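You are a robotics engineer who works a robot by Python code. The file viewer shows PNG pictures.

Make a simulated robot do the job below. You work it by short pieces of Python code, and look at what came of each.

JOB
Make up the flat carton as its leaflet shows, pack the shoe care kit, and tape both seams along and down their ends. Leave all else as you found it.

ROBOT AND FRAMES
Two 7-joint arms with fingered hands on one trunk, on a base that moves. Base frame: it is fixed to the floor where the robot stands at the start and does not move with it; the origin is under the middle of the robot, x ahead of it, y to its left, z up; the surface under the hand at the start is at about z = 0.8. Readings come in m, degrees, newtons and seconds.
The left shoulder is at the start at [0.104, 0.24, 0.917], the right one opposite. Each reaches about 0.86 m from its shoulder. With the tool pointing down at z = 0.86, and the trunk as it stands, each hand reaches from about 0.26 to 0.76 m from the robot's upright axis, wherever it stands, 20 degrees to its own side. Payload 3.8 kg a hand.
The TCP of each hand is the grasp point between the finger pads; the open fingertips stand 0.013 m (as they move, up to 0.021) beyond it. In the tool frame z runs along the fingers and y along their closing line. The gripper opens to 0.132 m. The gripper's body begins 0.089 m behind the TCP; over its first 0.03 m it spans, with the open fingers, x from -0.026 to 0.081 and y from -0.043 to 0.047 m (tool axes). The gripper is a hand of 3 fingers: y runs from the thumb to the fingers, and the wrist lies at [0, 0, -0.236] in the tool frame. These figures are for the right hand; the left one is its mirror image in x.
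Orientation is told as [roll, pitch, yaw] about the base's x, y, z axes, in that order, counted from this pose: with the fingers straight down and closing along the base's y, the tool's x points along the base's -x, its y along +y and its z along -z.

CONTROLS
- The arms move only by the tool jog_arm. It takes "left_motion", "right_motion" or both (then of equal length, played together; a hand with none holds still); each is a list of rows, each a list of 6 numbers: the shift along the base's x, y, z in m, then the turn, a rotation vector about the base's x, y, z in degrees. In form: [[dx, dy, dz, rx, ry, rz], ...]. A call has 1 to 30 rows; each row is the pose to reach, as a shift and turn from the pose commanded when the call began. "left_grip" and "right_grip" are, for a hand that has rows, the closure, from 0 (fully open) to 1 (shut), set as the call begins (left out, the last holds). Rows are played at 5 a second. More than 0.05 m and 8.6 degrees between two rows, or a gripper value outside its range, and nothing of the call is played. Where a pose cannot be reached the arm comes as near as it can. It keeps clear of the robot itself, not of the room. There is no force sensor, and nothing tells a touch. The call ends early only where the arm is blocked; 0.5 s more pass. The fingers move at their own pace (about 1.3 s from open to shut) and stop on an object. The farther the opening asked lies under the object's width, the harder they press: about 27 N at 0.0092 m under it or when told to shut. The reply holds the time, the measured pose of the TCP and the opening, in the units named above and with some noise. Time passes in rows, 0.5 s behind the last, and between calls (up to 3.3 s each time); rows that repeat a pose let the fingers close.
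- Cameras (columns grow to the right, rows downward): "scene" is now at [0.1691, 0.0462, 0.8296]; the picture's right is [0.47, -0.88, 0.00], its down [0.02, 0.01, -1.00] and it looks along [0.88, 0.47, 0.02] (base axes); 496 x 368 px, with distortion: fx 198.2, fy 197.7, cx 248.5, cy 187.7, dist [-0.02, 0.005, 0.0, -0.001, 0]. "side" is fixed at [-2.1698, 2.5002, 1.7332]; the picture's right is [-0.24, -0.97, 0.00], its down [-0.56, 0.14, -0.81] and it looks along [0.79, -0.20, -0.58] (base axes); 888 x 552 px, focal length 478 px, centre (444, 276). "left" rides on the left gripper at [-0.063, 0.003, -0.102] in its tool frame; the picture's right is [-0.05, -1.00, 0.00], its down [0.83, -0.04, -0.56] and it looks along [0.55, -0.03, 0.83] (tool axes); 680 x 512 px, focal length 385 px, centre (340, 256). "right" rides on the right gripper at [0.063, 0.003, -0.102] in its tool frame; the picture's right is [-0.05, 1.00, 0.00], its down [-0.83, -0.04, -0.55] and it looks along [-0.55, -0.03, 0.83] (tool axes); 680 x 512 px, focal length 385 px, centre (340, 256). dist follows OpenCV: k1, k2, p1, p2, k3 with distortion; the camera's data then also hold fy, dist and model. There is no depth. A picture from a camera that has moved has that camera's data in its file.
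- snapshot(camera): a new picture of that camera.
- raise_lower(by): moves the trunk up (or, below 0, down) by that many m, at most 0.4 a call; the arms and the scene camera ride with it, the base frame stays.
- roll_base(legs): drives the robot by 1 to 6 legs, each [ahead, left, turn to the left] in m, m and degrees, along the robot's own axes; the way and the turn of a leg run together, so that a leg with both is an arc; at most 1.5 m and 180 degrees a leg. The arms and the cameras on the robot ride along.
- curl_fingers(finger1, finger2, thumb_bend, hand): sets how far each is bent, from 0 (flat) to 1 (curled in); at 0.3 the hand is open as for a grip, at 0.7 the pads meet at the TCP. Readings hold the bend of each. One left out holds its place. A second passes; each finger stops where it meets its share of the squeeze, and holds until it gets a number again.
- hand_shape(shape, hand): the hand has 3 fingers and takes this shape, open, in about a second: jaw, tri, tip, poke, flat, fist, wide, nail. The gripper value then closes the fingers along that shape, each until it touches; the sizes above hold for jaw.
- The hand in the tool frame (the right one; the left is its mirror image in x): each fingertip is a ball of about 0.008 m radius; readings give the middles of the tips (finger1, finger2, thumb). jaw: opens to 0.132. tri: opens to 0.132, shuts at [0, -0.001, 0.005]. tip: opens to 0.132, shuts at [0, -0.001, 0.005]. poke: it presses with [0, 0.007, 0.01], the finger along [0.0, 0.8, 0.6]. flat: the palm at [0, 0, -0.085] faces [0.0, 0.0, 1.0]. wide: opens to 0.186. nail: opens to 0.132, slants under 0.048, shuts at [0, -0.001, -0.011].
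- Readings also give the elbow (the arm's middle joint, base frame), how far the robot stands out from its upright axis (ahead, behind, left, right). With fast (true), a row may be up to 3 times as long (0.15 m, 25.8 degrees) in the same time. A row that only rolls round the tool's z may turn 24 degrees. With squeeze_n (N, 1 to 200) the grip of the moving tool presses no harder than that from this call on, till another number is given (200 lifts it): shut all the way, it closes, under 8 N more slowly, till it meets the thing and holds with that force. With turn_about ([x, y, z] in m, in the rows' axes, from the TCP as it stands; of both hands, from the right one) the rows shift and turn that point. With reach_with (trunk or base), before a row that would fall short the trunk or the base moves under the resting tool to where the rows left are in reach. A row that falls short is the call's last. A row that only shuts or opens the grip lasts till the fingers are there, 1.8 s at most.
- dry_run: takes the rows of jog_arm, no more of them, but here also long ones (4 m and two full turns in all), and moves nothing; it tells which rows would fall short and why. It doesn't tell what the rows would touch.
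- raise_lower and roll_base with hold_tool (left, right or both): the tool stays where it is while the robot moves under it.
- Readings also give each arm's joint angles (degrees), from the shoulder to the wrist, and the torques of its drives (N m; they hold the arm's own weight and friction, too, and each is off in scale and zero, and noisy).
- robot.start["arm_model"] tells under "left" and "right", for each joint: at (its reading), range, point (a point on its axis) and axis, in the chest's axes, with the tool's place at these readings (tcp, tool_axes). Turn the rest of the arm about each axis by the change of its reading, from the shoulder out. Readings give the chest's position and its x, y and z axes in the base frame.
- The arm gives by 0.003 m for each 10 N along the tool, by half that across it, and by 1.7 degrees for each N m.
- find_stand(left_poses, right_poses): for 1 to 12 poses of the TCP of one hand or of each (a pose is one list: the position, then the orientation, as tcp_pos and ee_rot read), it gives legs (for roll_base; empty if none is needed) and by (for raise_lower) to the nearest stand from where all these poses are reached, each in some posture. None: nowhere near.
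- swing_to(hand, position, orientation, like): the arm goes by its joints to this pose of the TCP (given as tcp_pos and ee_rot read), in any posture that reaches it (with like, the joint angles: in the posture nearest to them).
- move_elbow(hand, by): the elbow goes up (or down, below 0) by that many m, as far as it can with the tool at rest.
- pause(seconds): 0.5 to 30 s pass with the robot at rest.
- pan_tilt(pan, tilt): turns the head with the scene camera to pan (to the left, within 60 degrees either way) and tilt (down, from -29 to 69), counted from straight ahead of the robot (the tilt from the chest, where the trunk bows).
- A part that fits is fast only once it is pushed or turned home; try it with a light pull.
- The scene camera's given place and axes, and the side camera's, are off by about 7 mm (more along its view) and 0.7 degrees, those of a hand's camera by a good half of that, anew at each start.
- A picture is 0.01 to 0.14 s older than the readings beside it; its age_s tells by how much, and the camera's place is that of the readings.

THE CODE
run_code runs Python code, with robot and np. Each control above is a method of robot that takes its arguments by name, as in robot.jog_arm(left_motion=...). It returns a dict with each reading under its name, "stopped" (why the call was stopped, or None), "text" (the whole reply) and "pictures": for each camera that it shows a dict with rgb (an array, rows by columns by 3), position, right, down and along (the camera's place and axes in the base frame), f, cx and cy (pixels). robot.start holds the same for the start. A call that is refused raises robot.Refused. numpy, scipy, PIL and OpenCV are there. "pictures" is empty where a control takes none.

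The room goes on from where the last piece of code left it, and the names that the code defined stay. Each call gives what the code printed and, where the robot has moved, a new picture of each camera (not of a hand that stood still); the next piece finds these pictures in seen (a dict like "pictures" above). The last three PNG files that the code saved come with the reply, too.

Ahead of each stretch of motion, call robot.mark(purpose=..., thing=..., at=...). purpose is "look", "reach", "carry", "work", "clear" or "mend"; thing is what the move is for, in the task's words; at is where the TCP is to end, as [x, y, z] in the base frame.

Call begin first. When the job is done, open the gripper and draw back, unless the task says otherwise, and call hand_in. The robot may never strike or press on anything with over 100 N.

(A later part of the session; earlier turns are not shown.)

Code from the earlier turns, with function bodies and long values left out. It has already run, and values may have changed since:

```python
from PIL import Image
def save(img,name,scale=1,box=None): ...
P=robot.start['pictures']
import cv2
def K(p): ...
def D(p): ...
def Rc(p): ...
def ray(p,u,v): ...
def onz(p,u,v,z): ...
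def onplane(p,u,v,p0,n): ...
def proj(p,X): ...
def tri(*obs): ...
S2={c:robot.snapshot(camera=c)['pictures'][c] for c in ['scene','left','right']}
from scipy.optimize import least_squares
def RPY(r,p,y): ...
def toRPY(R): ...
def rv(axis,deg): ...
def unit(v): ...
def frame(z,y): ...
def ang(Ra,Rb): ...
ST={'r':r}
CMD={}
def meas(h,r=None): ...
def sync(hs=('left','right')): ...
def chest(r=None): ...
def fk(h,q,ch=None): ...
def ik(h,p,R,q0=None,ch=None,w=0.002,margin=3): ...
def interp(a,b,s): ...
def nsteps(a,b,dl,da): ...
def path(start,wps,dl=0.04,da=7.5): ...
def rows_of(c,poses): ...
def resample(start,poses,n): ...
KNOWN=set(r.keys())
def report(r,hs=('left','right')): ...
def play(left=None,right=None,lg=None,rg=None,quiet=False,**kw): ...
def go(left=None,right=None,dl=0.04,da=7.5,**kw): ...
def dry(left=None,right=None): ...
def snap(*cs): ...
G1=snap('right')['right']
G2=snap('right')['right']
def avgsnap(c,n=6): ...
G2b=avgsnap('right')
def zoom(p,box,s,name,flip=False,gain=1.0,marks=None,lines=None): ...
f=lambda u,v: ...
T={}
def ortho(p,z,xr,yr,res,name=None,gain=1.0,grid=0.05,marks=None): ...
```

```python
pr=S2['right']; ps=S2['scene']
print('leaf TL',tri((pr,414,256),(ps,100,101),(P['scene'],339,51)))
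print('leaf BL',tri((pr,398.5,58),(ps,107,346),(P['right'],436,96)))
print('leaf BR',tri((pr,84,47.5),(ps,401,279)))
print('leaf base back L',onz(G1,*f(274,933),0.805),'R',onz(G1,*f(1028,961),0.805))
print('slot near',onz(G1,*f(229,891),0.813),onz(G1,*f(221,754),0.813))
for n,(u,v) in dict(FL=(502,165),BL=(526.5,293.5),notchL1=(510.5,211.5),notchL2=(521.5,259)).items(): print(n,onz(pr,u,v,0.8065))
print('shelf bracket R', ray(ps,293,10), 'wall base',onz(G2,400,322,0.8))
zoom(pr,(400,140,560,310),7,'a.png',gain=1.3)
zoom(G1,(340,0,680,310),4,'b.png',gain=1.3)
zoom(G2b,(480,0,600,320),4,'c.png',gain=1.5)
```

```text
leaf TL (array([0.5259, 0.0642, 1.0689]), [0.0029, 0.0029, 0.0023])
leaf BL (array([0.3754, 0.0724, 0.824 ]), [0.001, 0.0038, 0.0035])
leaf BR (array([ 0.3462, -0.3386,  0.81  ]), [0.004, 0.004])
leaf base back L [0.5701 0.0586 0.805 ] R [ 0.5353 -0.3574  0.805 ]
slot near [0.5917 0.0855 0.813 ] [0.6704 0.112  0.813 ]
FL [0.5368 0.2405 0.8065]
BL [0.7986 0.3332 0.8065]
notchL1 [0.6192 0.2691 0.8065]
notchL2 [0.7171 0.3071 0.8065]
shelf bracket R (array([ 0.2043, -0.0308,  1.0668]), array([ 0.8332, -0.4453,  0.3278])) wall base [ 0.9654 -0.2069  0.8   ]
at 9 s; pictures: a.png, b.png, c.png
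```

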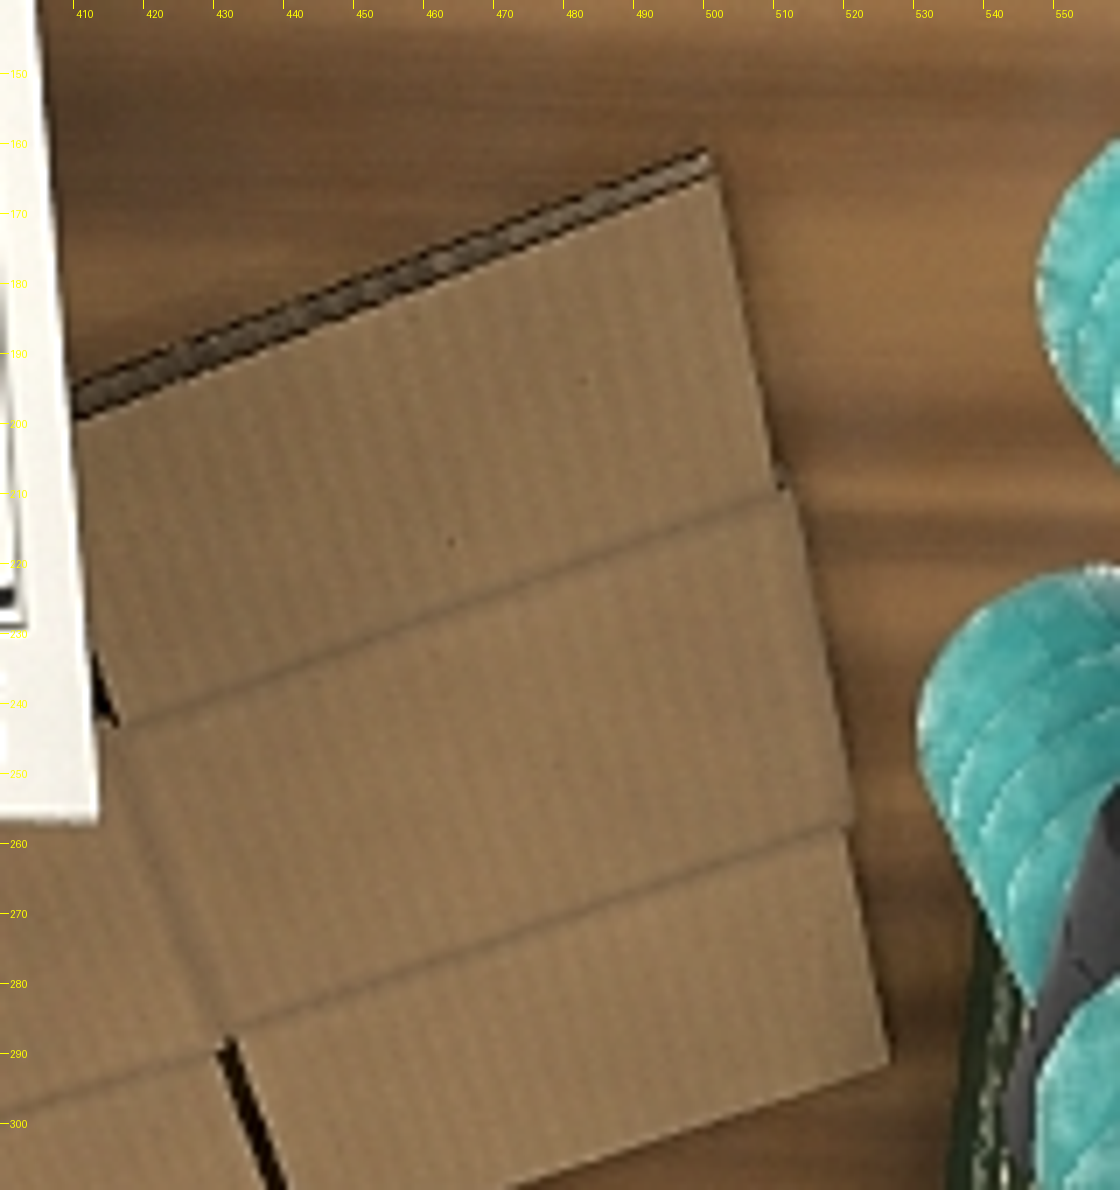

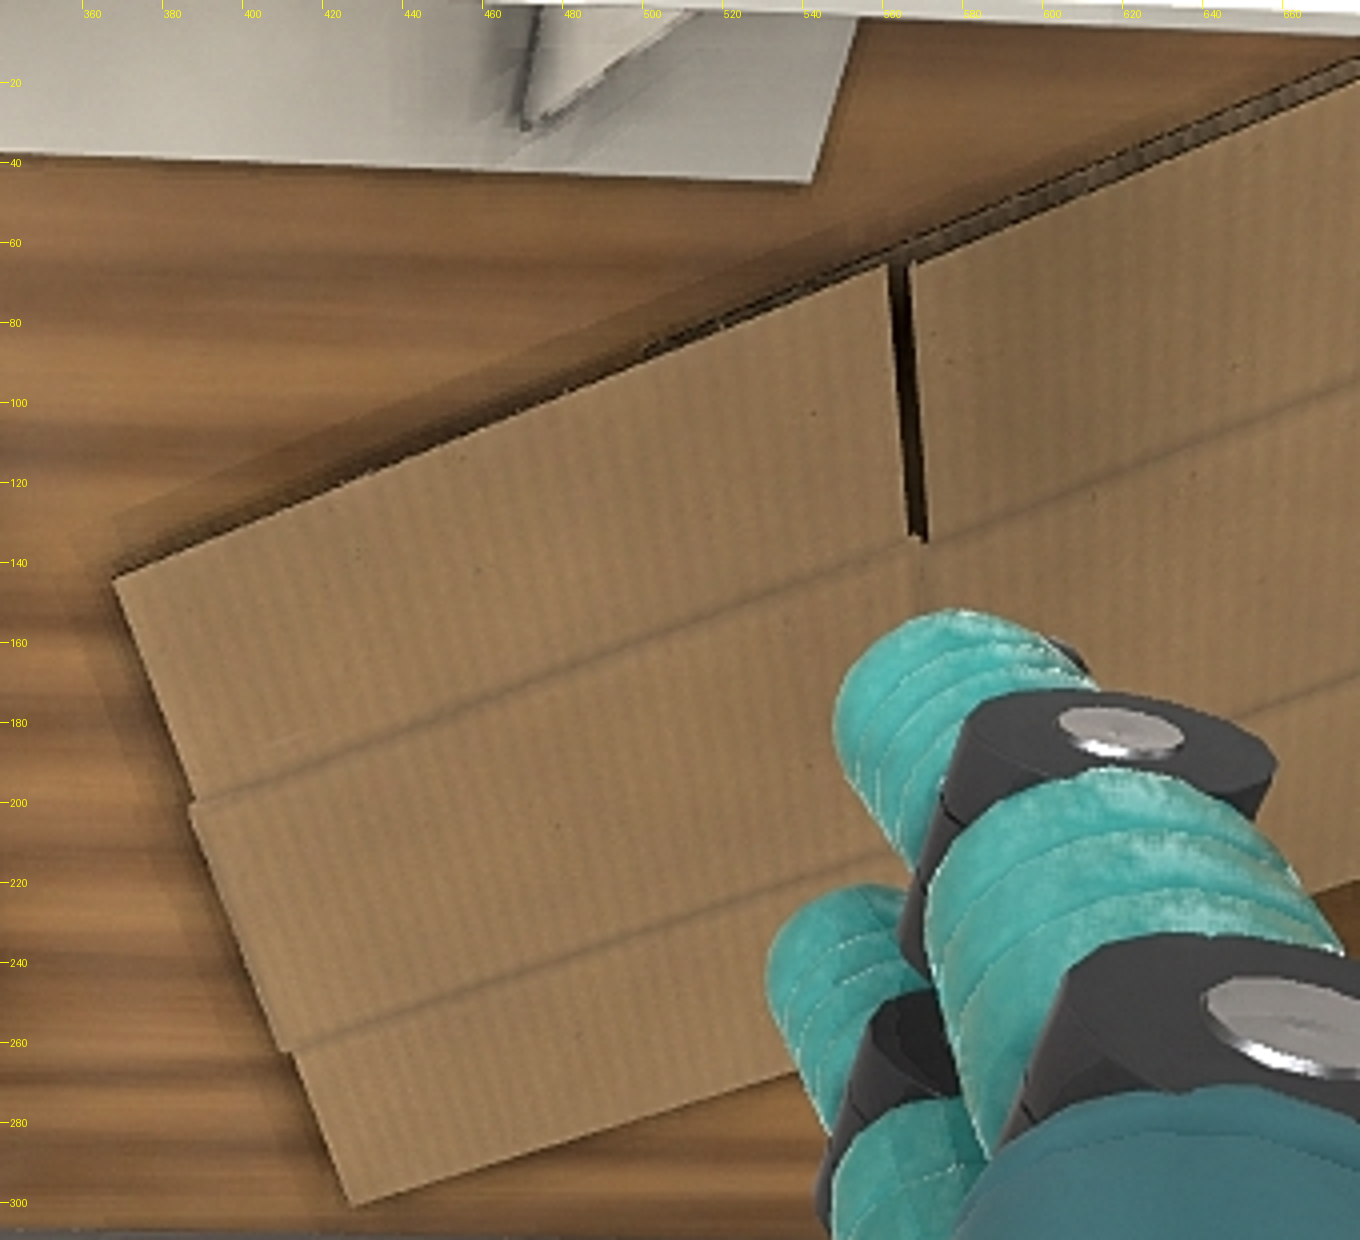

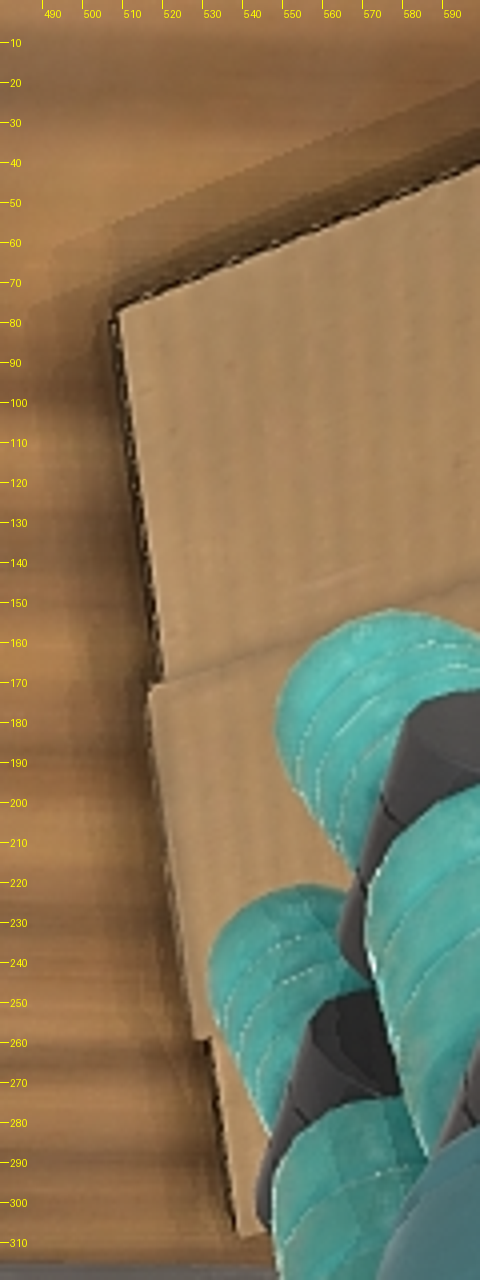

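```python
pt,Rt=meas('right')
def tool_pt(p,u,v,x,pose):
    X=onplane(p,u,v,pose[0]+pose[1][:,0]*x,pose[1][:,0]); return pose[1].T@(X-pose[0])
print('cam in tool',Rt.T@(G2b['position']-pt), Rt.T@Rc(G2b))
for n,(u,v,x) in dict(tip1=(579,181,0.012),tip2=(557,244,-0.012),tipT=(104,237,0),dip1=(620,183,0.0215),pip1=(664,256,0.023),dipT=(66,244,0.0095),pipT=(36,318,0.011)).items():
    print(n,tool_pt(G2b,u,v,x,(pt,Rt)))
ft=np.array(ST['r']['right_fingertips']); tips=pt+ft@Rt.T
print(proj(G2b,tips))
zoom(G2b,(500,130,680,380),5,'a.png',marks=tips)
zoom(G2b,(0,180,180,400),5,'b.png',marks=tips)
# obstacles
LTL=np.array([0.52,0.066,1.068]); LBL=np.array([0.375,0.075,0.805]); E2=unit([0.083,0.9965,0]); E1=unit([0.9965,-0.083,0])
def leaf_dist(X):
    up=LTL-LBL; n=np.linalg.norm(up); up=up/n; d=X-LBL
    a=np.clip(d@up,0,n); b=np.clip(d@(-E2),0,0.42); return np.linalg.norm(d-a[...,None]*up-b[...,None]*(-E2),axis=-1)
def shelf_dist(X):
    d=X-np.array([0.765,0.48,1.36]); a=np.minimum(d@E1,0); b=np.maximum(d@E2,0); c=np.minimum(d[...,2]+0.015,0)
    return np.sqrt(a*a+b*b+c*c)
def arm_spheres(h,q,ch=None):
    tcp,R,pts=fk(h,q,ch); S=[];Rr=[]
    for a,b,rad in ((pts[1],pts[3],0.055),(pts[3],pts[5],0.05),(pts[5],tcp-R[:,2]*0.1,0.047)):
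        for s in np.linspace(0,1,9): S.append(a+(b-a)*s); Rr.append(rad)
    S.append(tcp+R@np.array([0.063 if h=='right' else -0.063,0,-0.11])); Rr.append(0.027)
    return np.array(S),np.array(Rr)
def clear(h,q,ch=None):
    S,Rr=arm_spheres(h,q,ch); ontab=((S-np.array([0.37,0.52,0]))@E1>-0.05)&((S-np.array([0.37,0.52,0]))@E2<0.05)
    return dict(leaf=round(float((leaf_dist(S)-Rr).min()),3),shelf=round(float((shelf_dist(S)-Rr).min()),3),table=round(float(np.where(ontab,S[:,2]-Rr-0.8,1).min()),3))
print(clear('right',ST['r']['right_joint angles']))
def ch_at(dx,dy,yaw=0,base=None):
    c,R=base or (np.array([-0.011,0.001,1.178]),np.array([[0.9877,0,-0.1565],[0,1,0],[0.1565,0,0.9877]]).T)
    Rz=rv([0,0,1],yaw); return Rz@c+np.array([dx,dy,0]),Rz@R
U=unit([0.342,-0.94,0]); V=unit([0.94,0.342,0]); Z=np.array([0,0,1.])
for bx,by in ((0.12,0.05),(0.12,0.15),(0.12,0.25),(0.14,0.2)):
    for tv,tu in ((0,0),(15,0),(15,20),(25,20)):
        zt=unit(-Z+np.tan(np.radians(tv))*V-np.tan(np.radians(tu))*U)
        R=frame(zt,-U); ch=ch_at(bx,by)
        q,e1,e2=ik('right',np.array([0.785,-0.115,0.815]),R,ch=ch)
        print(bx,by,tv,tu,np.round(q),round(e1,1),round(e2,1),clear('right',q,ch),fk('right',q,ch)[2][3])
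```

```text
cam in tool [ 0.0617  0.0034 -0.1019] [[-0.0514 -0.8285 -0.5576]
 [ 0.9987 -0.0427 -0.0288]
 [ 0.     -0.5584  0.8295]]
tip1 [0.012  0.073  0.0071]
tip2 [-0.012   0.0737  0.0095]
tipT [ 0.     -0.0778  0.0071]
dip1 [ 0.0215  0.0682 -0.016 ]
pip1 [ 0.023   0.0557 -0.0484]
dipT [ 0.0095 -0.0744 -0.0126]
pipT [ 0.011  -0.0609 -0.0442]
[[584.8561 181.6827]
 [563.1214 250.0562]
 [108.6731 242.9646]]
{'leaf': 0.087, 'shelf': 0.052, 'table': 0.286}
0.12 0.05 0 0 [ 88.  15. -88.  11. 102. -71. -98.] 10.7 4.7 {'leaf': -0.007, 'shelf': 0.226, 'table': 0.07} [ 0.4657 -0.1509  1.1189]
0.12 0.05 15 0 [ 85.  32. -85.  45.  92. -58. -80.] 0.0 0.0 {'leaf': 0.002, 'shelf': 0.231, 'table': 0.065} [ 0.4641 -0.2475  1.1305]
0.12 0.05 15 20 [  82.   23.  -73.   11.  113.  -68. -116.] 1.5 0.6 {'leaf': -0.021, 'shelf': 0.243, 'table': 0.059} [ 0.4644 -0.1984  1.1064]
0.12 0.05 25 20 [  75.   38.  -71.   45.  106.  -52. -103.] 0.0 0.0 {'leaf': -0.026, 'shelf': 0.259, 'table': 0.054} [ 0.4435 -0.2939  1.0986]
0.12 0.15 0 0 [  85.   24.  -85.   11.  101.  -72. -107.] 9.4 4.1 {'leaf': -0.008, 'shelf': 0.226, 'table': 0.07} [ 0.4672 -0.1007  1.1184]
0.12 0.15 15 0 [ 81.  41. -83.  45.  96. -57. -91.] 0.0 0.0 {'leaf': -0.005, 'shelf': 0.233, 'table': 0.065} [ 0.4489 -0.2006  1.1307]
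0.12 0.15 15 20 [  80.   31.  -75.   11.  119.  -69. -125.] 5.6 2.4 {'leaf': -0.02, 'shelf': 0.244, 'table': 0.06} [ 0.4586 -0.148   1.1066]
0.12 0.15 25 20 [  73.   42.  -66.   35.  112.  -58. -119.] 0.0 0.0 {'leaf': -0.037, 'shelf': 0.261, 'table': 0.054} [ 0.4327 -0.2191  1.0976]
0.12 0.25 0 0 [  82.   32.  -81.   11.   99.  -70. -115.] 13.9 6.1 {'leaf': -0.009, 'shelf': 0.229, 'table': 0.07} [ 0.4611 -0.0495  1.1181]
0.12 0.25 15 0 [  78.   44.  -79.   32.  102.  -60. -110.] 0.0 0.0 {'leaf': -0.014, 'shelf': 0.238, 'table': 0.065} [ 0.4396 -0.1187  1.1226]
0.12 0.25 15 20 [  77.   39.  -77.   11.  123.  -69. -133.] 15.2 6.6 {'leaf': -0.026, 'shelf': 0.248, 'table': 0.063} [ 0.4463 -0.0934  1.1076]
0.12 0.25 25 20 [  74.   40.  -67.   11.  122.  -66. -140.] 5.5 2.4 {'leaf': -0.038, 'shelf': 0.263, 'table': 0.055} [ 0.4402 -0.1032  1.0995]
0.14 0.2 0 0 [  84.   28.  -82.   11.   99.  -75. -111.] 3.9 1.7 {'leaf': -0.006, 'shelf': 0.223, 'table': 0.069} [ 0.4848 -0.0771  1.1179]
0.14 0.2 15 0 [ 79.  50. -83.  52.  96. -56. -92.] 0.0 0.0 {'leaf': -0.001, 'shelf': 0.231, 'table': 0.065} [ 0.4495 -0.1943  1.1366]
0.14 0.2 15 20 [  78.   35.  -72.   11.  118.  -73. -130.] 2.9 1.3 {'leaf': -0.021, 'shelf': 0.243, 'table': 0.06} [ 0.4718 -0.125   1.1061]
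0.14 0.2 25 20 [  69.   49.  -65.   40.  114.  -59. -122.] 0.0 0.0 {'leaf': -0.036, 'shelf': 0.261, 'table': 0.054} [ 0.4334 -0.2052  1.0989]
at 9 s; pictures: a.png, b.png
```

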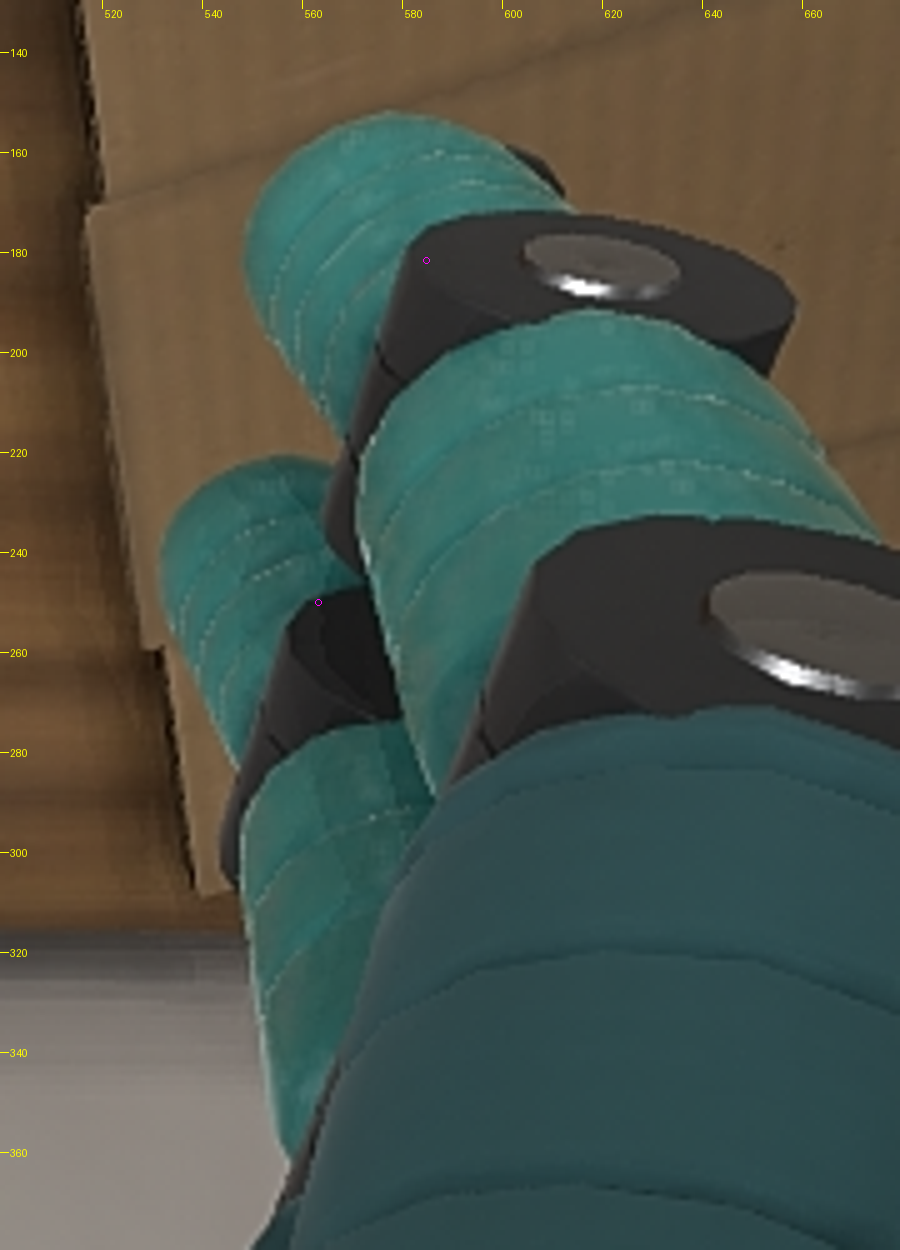

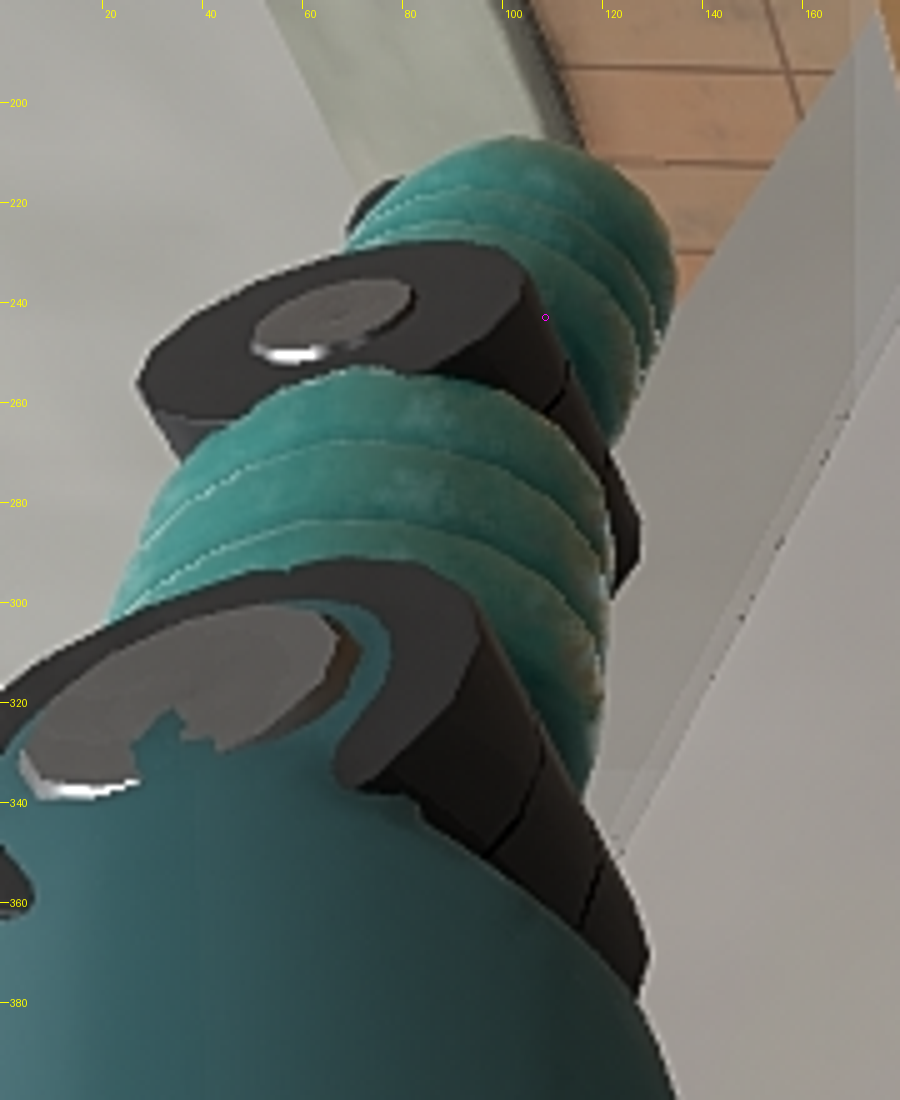

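```python
pl=S2['left']
print('toes',onz(pl,440,135,0.03),onz(pl,501,137,0.03),'heel',onz(pl,430,188,0.03))
sd=snap('side')['side']
zoom(sd,(690,30,888,280),4.5,'a.png',gain=1.2)
zoom(pl,(400,100,680,512),2.5,'b.png',gain=1.6)
print('knee L',tri((pl,440,198),(sd,727,192)))
def best_elbow(h,p,R,ch,q0=None,n=14):
    out=[];rng=np.random.default_rng(0); q0=np.array(ST['r'][h+'_joint angles'] if q0 is None else q0)
    for i in range(n):
        q,e1,e2=ik(h,np.array(p),R,q0+(rng.normal(0,25,7) if i else 0),ch)
        if e1<1 and e2<0.5: out.append((np.round(q),clear(h,q,ch),np.round(fk(h,q,ch)[2][3],3)))
    return out
for bx,by in ((0.15,0.2),(0.18,0.2)):
  for tv in (0,10,20):
    zt=unit(-Z+np.tan(np.radians(tv))*V-np.tan(np.radians(12))*U); R=frame(zt,-U)
    o=best_elbow('right',np.array([0.768,-0.114,0.809])-R@np.array([0,-0.04,0.005]),R,ch_at(bx,by))
    print(bx,by,tv); 
    if o: print('  first',o[0]); print('  best ',max(o,key=lambda a:a[1]['leaf']))
```

```text
toes [0.1133 0.1132 0.03  ] [ 0.1168 -0.092   0.03  ] heel [-0.0776  0.1122  0.03  ]
knee L (array([0.0495, 0.1683, 0.4248]), [0.0245, 0.0245])
0.15 0.2 0
  first (array([  81.,   39.,  -79.,   32.,  107.,  -78., -104.]), {'leaf': 0.002, 'shelf': 0.219, 'table': 0.073}, array([ 0.482, -0.139,  1.126]))
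  best  (array([  87.,   39., -101.,   32.,  127.,  -73., -107.]), {'leaf': 0.02, 'shelf': 0.209, 'table': 0.073}, array([ 0.488, -0.133,  1.146]))
0.15 0.2 10
  first (array([ 77.,  51., -78.,  55., 105., -64., -96.]), {'leaf': 0.001, 'shelf': 0.227, 'table': 0.071}, array([ 0.453, -0.205,  1.134]))
  best  (array([  87.,   52., -102.,   55.,  125.,  -55., -101.]), {'leaf': 0.031, 'shelf': 0.209, 'table': 0.071}, array([ 0.465, -0.193,  1.173]))
0.15 0.2 20
  first (array([ 73.,  59., -77.,  69., 102., -51., -93.]), {'leaf': -0.008, 'shelf': 0.244, 'table': 0.066}, array([ 0.425, -0.243,  1.136]))
  best  (array([  86.,   59., -103.,   69.,  121.,  -40.,  -99.]), {'leaf': 0.022, 'shelf': 0.223, 'table': 0.066}, array([ 0.442, -0.228,  1.184]))
0.18 0.2 0
  first (array([ 79.,  49., -80.,  52., 106., -74., -95.]), {'leaf': 0.015, 'shelf': 0.212, 'table': 0.073}, array([ 0.492, -0.189,  1.137]))
  best  (array([  89.,   49., -103.,   52.,  125.,  -65.,  -99.]), {'leaf': 0.047, 'shelf': 0.192, 'table': 0.073}, array([ 0.503, -0.177,  1.173]))
0.18 0.2 10
  first (array([ 76.,  58., -79.,  68., 104., -61., -90.]), {'leaf': 0.013, 'shelf': 0.222, 'table': 0.071}, array([ 0.464, -0.234,  1.144]))
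  best  (array([  88.,   57., -104.,   68.,  122.,  -51.,  -96.]), {'leaf': 0.047, 'shelf': 0.198, 'table': 0.071}, array([ 0.48 , -0.218,  1.189]))
0.18 0.2 20
  first (array([ 72.,  64., -79.,  79.,  99., -48., -87.]), {'leaf': 0.003, 'shelf': 0.238, 'table': 0.066}, array([ 0.438, -0.265,  1.147]))
  best  (array([  87.,   64., -105.,   79.,  117.,  -36.,  -93.]), {'leaf': 0.035, 'shelf': 0.213, 'table': 0.066}, array([ 0.458, -0.247,  1.197]))
at 9 s; pictures: a.png, b.png
```

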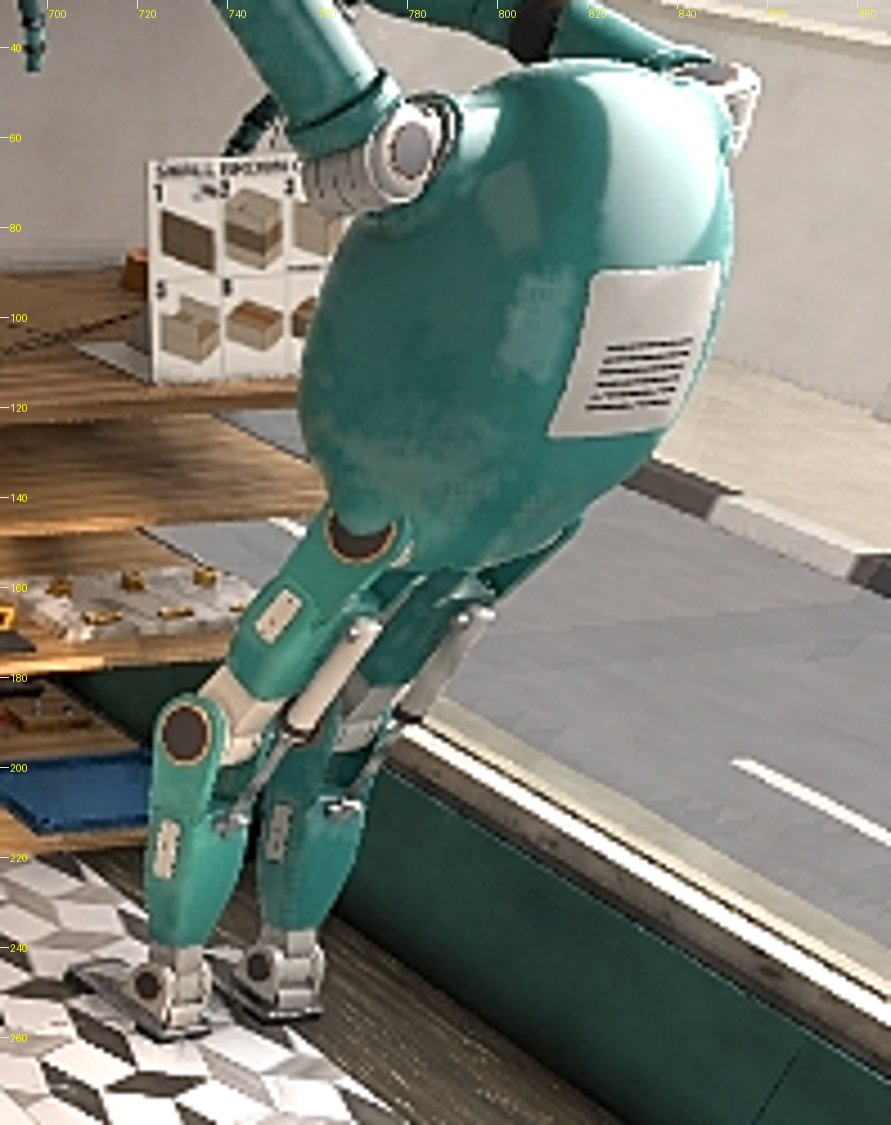

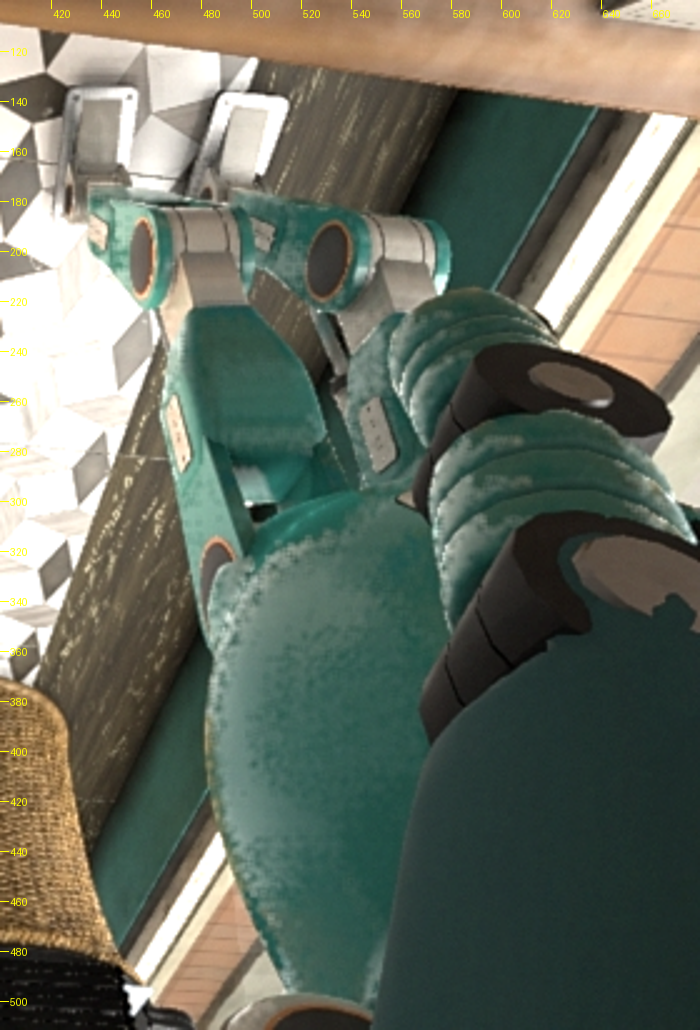

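```python
KNOWN|={"right joints allow a turn about the tool's z of","left joints allow a turn about the tool's z of"}
robot.mark(purpose='reach',thing='flat carton',at=[0.656,-0.269,1.032])
r=robot.roll_base(legs=[[0.185,0.2,0]],hold_tool='right'); ST['r']=r; sync(); report(r)
r=robot.pan_tilt(pan=-3,tilt=32); ST['r']=r; print(r['head pan, tilt'],{k:v for k,v in r.items() if k not in KNOWN})
S3=snap('scene','right','left'); print(S3['scene']['position'],S3['scene']['along'])
save(S3['scene'],'a.png',3)
print(clear('right',r['right_joint angles']),clear('left',r['left_joint angles']))
```

```text
left tcp [0.5153 0.5713 1.2221] rpy [0.0, 0.0, 0.0] err mm [0. 0. 0.] deg 0.0 w 0.1319 
   q [-16.8, 143.2, 21.2, 68.0, -40.0, 95.1, -92.1] elb [0.2233, 0.5417, 1.4065] tq [12.05, 4.6, 5.64, -5.07, -0.05, -0.1, 0.07]
right tcp [ 0.6547 -0.2684  1.0336] rpy [-0.1, -5.3, 0.0] err mm [0. 0. 0.] deg 0.0 w 0.1321 
   q [99.3, 73.2, -85.9, 75.4, 102.8, -83.3, -67.4] elb [0.3443, -0.3552, 1.2711] tq [13.67, 4.52, 6.57, -1.74, -0.04, 0.12, 0.02]
t 15.9 stopped stopped in leg 1: the robot was blocked (the scanner: something stands in the base's way); the commanded pose is now the measured one {'stopped in leg 1': "the robot was blocked (the scanner: something stands in the base's way); the commanded pose is now the measured one"} chest [0.0877, 0.108, 1.1781] base [0.0981, 0.1125, 0.0]
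[-3.0, 31.9] {}
[0.3029 0.1033 1.0518] [ 0.8474 -0.0436 -0.5292]
{'leaf': 0.086, 'shelf': 0.053, 'table': 0.285} {'leaf': 0.45, 'shelf': 0.18, 'table': 0.578}
at 17 s; pictures: scene, left, side, a.png
```

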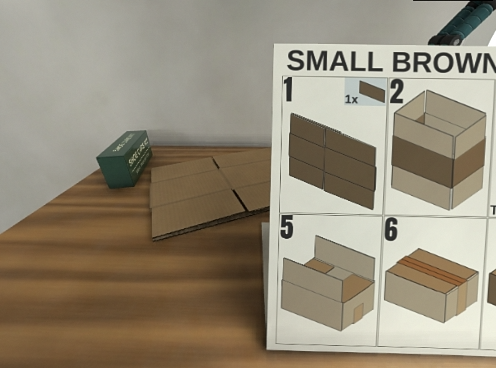

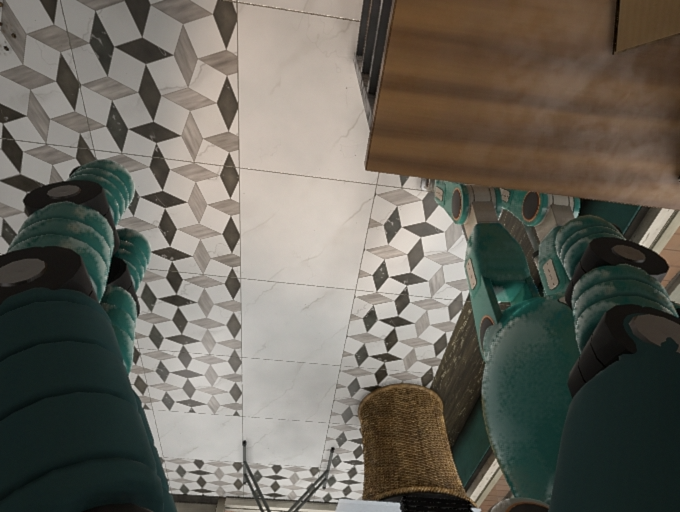

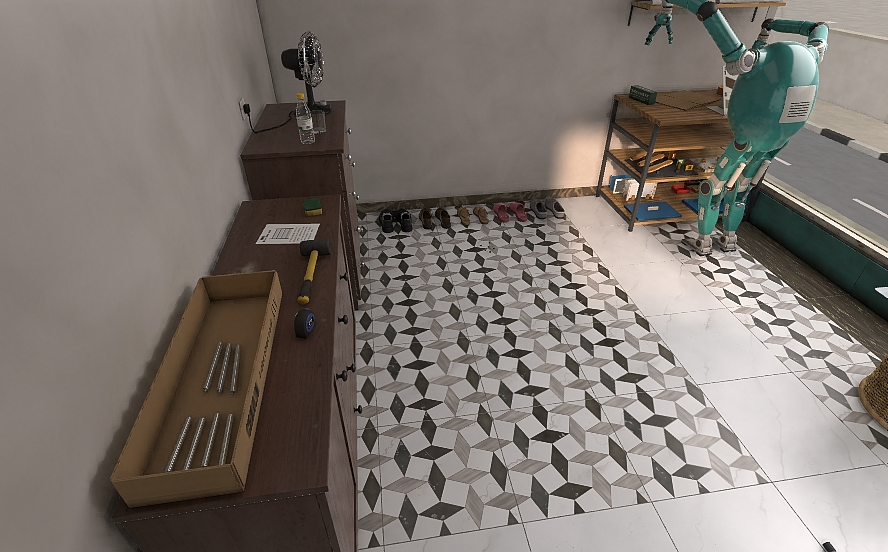

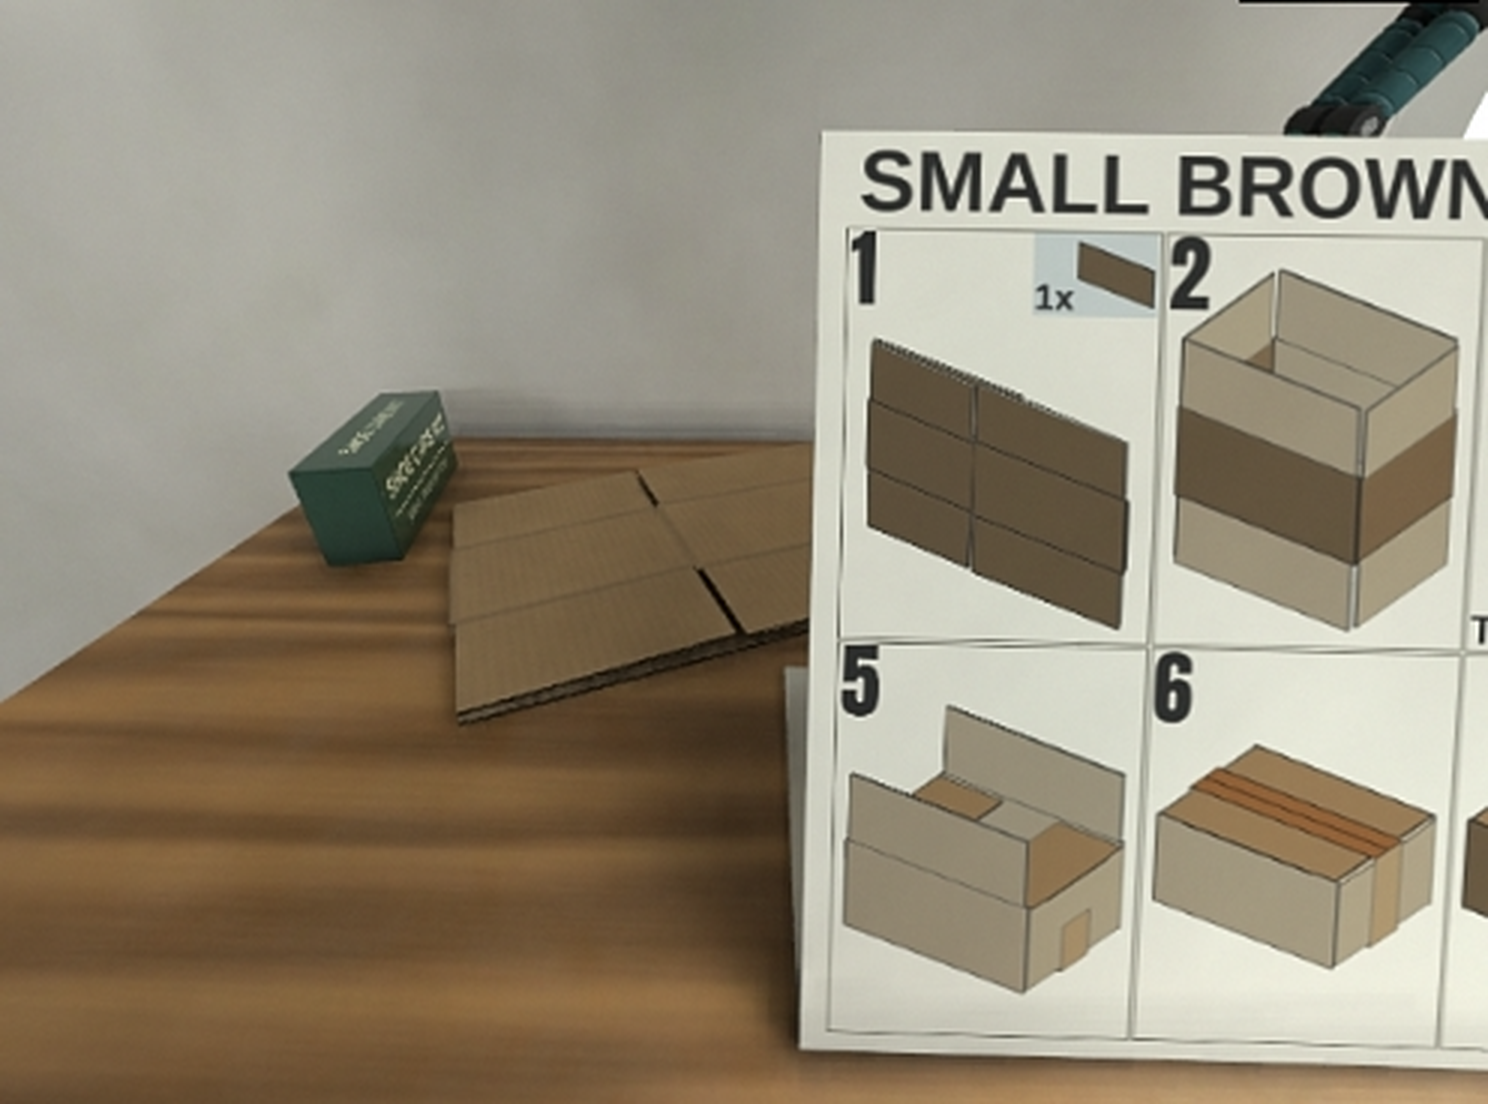

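```python
ps=S3['scene']; g=lambda u,v,s=3:((u+0.5)/s-0.5,(v+0.5)/s-0.5)
print('carton FL',onz(ps,*g(458,724),0.8),'BL',onz(ps,*g(454,505),0.806),'slot',onz(ps,*g(742,629),0.813),'leaf base',onz(ps,*g(785,668),0.805))
print('kit near L',onz(ps,*g(327,566),0.8),'near R',onz(ps,*g(402,559),0.8),'far R',onz(ps,*g(457,462),0.8))
a=onz(ps,*g(402,559),0.8)
for n,(u,v) in dict(nL=(289,473),nR=(372,467),fR=(439,391),fL=(381,394)).items(): print(n,onz(ps,*g(u,v),0.875))
print('left edge',onz(ps,*g(0,702),0.8),onz(ps,*g(297,508),0.8),'back',onz(ps,*g(600,440),0.8))
pl=S3['left']; print('corner',onz(pl,366,168,0.8),onz(pl,396,0,0.8),onz(pl,680,205,0.8),'cartonFL',onz(pl,614,54,0.803))
print(tri((ps,*g(372,467)),(S2['scene'],-0.5,196)) )
print('fR',tri((ps,*g(439,391)),(S2['scene'],*g(121,516))), 'fRb',tri((ps,*g(457,462)),(S2['scene'],*g(150,587))),'nRb',tri((ps,*g(402,559)),(S2['scene'],*g(38,689))))
print('leafTL',tri((ps,*g(823,131)),(S2['scene'],100,101),(S2['right'],414,256)),'BL',tri((ps,*g(800,1049)),(S2['scene'],107,346)))
for tv in (0,10,20):
    zt=unit(-Z+np.tan(np.radians(tv))*np.array([1,0,0])); R=frame(zt,[0.43,0.9,0])
    for b in ((0.098,0.11),(0.11,0.25),(0.115,0.33)):
        o=best_elbow('right',np.array([0.70,-0.25,0.818]),R,ch_at(*b),n=8)
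        print(tv,b,(o[0][1],max(o,key=lambda a:a[1]['leaf'])) if o else None)
```

```text
carton FL [0.5448 0.2527 0.8   ] BL [0.8149 0.3503 0.806 ] slot [0.6061 0.0906 0.813 ] leaf base [0.5764 0.0656 0.805 ]
kit near L [0.7205 0.4185 0.8   ] near R [0.7284 0.3626 0.8   ] far R [0.9373 0.3927 0.8   ]
nL [0.7338 0.4265 0.875 ]
nR [0.742  0.3687 0.875 ]
fR [0.9523 0.3982 0.875 ]
fL [0.9449 0.4557 0.875 ]
left edge [0.5747 0.5299 0.8   ] [0.8292 0.5048 0.8   ] back [0.9986 0.2445 0.8   ]
corner [0.3812 0.5267 0.8   ] [0.581  0.5106 0.8   ] [0.3481 0.0499 0.8   ] cartonFL [0.5409 0.2414 0.803 ]
(array([0.7059, 0.3451, 0.8923]), [0.0028, 0.0028])
fR (array([0.8982, 0.3736, 0.89  ]), [0.0002, 0.0002]) fRb (array([0.9007, 0.376 , 0.8144]), [0.0002, 0.0002]) nRb (array([0.6872, 0.3375, 0.8244]), [0.0, 0.0])
leafTL (array([0.5252, 0.065 , 1.0699]), [0.0033, 0.0016, 0.0038]) BL (array([0.3819, 0.0812, 0.8128]), [0.0003, 0.0003])
0 (0.098, 0.11) ({'leaf': 0.003, 'shelf': 0.228, 'table': 0.071}, (array([  89.,   47., -109.,   43.,  120.,  -65.,  -57.]), {'leaf': 0.017, 'shelf': 0.22, 'table': 0.071}, array([ 0.424, -0.26 ,  1.169])))
0 (0.11, 0.25) None
0 (0.115, 0.33) None
10 (0.098, 0.11) ({'leaf': 0.001, 'shelf': 0.238, 'table': 0.069}, (array([  92.,   56., -113.,   62.,  113.,  -48.,  -46.]), {'leaf': 0.02, 'shelf': 0.226, 'table': 0.069}, array([ 0.404, -0.297,  1.2  ])))
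10 (0.11, 0.25) ({'leaf': -0.011, 'shelf': 0.243, 'table': 0.069}, (array([  82.,   61., -105.,   44.,  122.,  -54.,  -72.]), {'leaf': 0.001, 'shelf': 0.238, 'table': 0.069}, array([ 0.39 , -0.193,  1.169])))
10 (0.115, 0.33) None
20 (0.098, 0.11) ({'leaf': -0.015, 'shelf': 0.26, 'table': 0.065}, (array([  95.,   61., -119.,   75.,  100.,  -33.,  -32.]), {'leaf': 0.007, 'shelf': 0.242, 'table': 0.065}, array([ 0.389, -0.318,  1.219])))
20 (0.11, 0.25) ({'leaf': -0.021, 'shelf': 0.263, 'table': 0.065}, (array([  83.,   69., -108.,   61.,  117.,  -37.,  -66.]), {'leaf': -0.01, 'shelf': 0.256, 'table': 0.065}, array([ 0.362, -0.224,  1.19 ])))
20 (0.115, 0.33) ({'leaf': -0.026, 'shelf': 0.266, 'table': 0.065}, (array([ 74.,  67., -97.,  40., 127., -46., -87.]), {'leaf': -0.02, 'shelf': 0.263, 'table': 0.065}, array([ 0.364, -0.145,  1.154])))
at 17 s; pictures: none, as the robot has not moved
```

```python
CW,CH_=0.402,0.282
c0=np.array([0.5345,0.2415])+U[:2]*0.199+V[:2]*0.141; th0=np.degrees(np.arctan2(U[1],U[0])); print(c0,th0)
def rect(c,th,w=CW,h=CH_):
    u=np.array([np.cos(np.radians(th)),np.sin(np.radians(th))]); v=np.array([-u[1],u[0]])
    return np.array([c-u*w/2-v*h/2,c+u*w/2-v*h/2,c+u*w/2+v*h/2,c-u*w/2+v*h/2])
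def sep(A,B):
    best=-1
    for Pq,Q in ((A,B),(B,A)):
        for i in range(len(Pq)):
            e=Pq[(i+1)%len(Pq)]-Pq[i]; n=np.array([e[1],-e[0]])/np.linalg.norm(e)
            best=max(best,((Q-Pq[i])@n).min())
    return best
KIT=np.array([[0.712,0.352],[0.912,0.381],[0.904,0.437],[0.704,0.408]])
LEAF=np.array([[0.335,-0.345],[0.535,-0.357],[0.571,0.06],[0.372,0.078]])
def cl(c,th):
    A=rect(c,th); wall=(0.965+0.083*(A[:,1]+0.2)-A[:,0]).min()
    return sep(A,KIT),sep(A,LEAF),wall
print(cl(c0,th0))
from scipy.optimize import minimize
cE=np.array([0.50,0.435]); thE=-70
def plan_drag(c0,th0,cE,thE,N=16):
    s=np.linspace(0,1,N+1); X0=np.c_[np.outer(1-s,c0)+np.outer(s,cE),((1-s)*th0+s*thE+35*np.sin(np.pi*s))*0.003]
    def F(x):
        X=np.vstack([X0[0],x.reshape(-1,3),X0[-1]]); res=[np.diff(X,2,axis=0).ravel()*6,np.diff(X,axis=0).ravel()]
        M=np.vstack([X[1:-1],(X[1:]+X[:-1])/2])
        res.append(np.array([[max(0,0.024-d) for d in cl(m[:2],m[2]/0.003)] for m in M]).ravel()*25); return np.concatenate(res)
    o=least_squares(F,X0[1:-1].ravel()); X=np.vstack([X0[0],o.x.reshape(-1,3),X0[-1]]); X[:,2]/=0.003; return X
DR=plan_drag(c0,th0,cE,thE)
for m in DR: print(m,np.round(cl(m[:2],m[2]),3))
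def drag_pose(m,z,off=(-0.04,-0.03),tilt=12):
    u=np.array([np.cos(np.radians(m[2])),np.sin(np.radians(m[2])),0]); v=np.cross(Z,u)
    return np.r_[m[:2],z]+u*off[0]+v*off[1],frame(-Z+np.tan(np.radians(tilt))*v,u)
a=drag_pose(DR[0],0.81); print(a[0],toRPY(a[1]))
print(robot.dry_run(left_motion=[[0,0,0,0,0,0]])['text'])
for sgn in (1,-1):
    q=np.array(ST['r']['left_joint angles']); pre=drag_pose(DR[0],0.98)[0]+np.array([-0.07,0.05,0]); yaw=toRPY(a[1])[2]%360 if sgn>0 else toRPY(a[1])[2]%360-360
    for s in np.linspace(0,1,9)[1:]:
        q,e1,e2=ik('left',CMD['left'][0]*(1-s)+pre*s,RPY(0,0,yaw*s),q)
    print(sgn,yaw,np.round(q),e1,e2)
```

```text
[0.735  0.1027] -70.00710602013012
(np.float64(0.024536233621507184), np.float64(0.027755174144181504), np.float64(0.04218117476508776))
[  0.735    0.1027 -70.0071] [0.025 0.028 0.042]
[  0.7404   0.0893 -66.7063] [0.033 0.026 0.029]
[  0.7347   0.0959 -55.7697] [0.014 0.015 0.018]
[  0.7194   0.1468 -35.9542] [0.021 0.016 0.029]
[  0.697    0.1787 -26.7874] [0.02  0.022 0.059]
[  0.6662   0.1952 -24.0744] [0.021 0.021 0.094]
[  0.6337   0.2095 -24.2792] [0.021 0.021 0.128]
[  0.6017   0.2244 -24.906 ] [0.021 0.021 0.16 ]
[  0.5707   0.2391 -25.1044] [0.021 0.021 0.192]
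[  0.5412   0.2527 -24.9904] [0.021 0.021 0.223]
[  0.5144   0.2657 -25.1834] [0.021 0.021 0.251]
[  0.4926   0.2806 -26.6338] [0.021 0.021 0.272]
[  0.4788   0.3015 -30.5058] [0.021 0.02  0.285]
[  0.4738   0.3277 -38.4483] [0.026 0.03  0.289]
[  0.4777   0.3601 -48.0611] [0.028 0.05  0.29 ]
[  0.4874   0.3966 -58.7622] [0.028 0.082 0.294]
[  0.5     0.435 -70.   ] [0.03  0.125 0.305]
[0.6932 0.13   0.81  ] [   0.       12.     -160.0071]
every row is in reach
left fingertips at the last pose, as now bent (base frame): [[0.527, 0.644, 1.218], [0.503, 0.644, 1.218], [0.515, 0.495, 1.219]]
1 199.99289397986988 [-63. 144.  72. 111. -75.  41. 168.] 94.02131540365976 28.965646134997026
-1 -160.00710602013012 [ -63.  144.   72.  117.  -93.   39. -169.] 90.450404449849 32.66843381818621
at 17 s; pictures: scene, side
```

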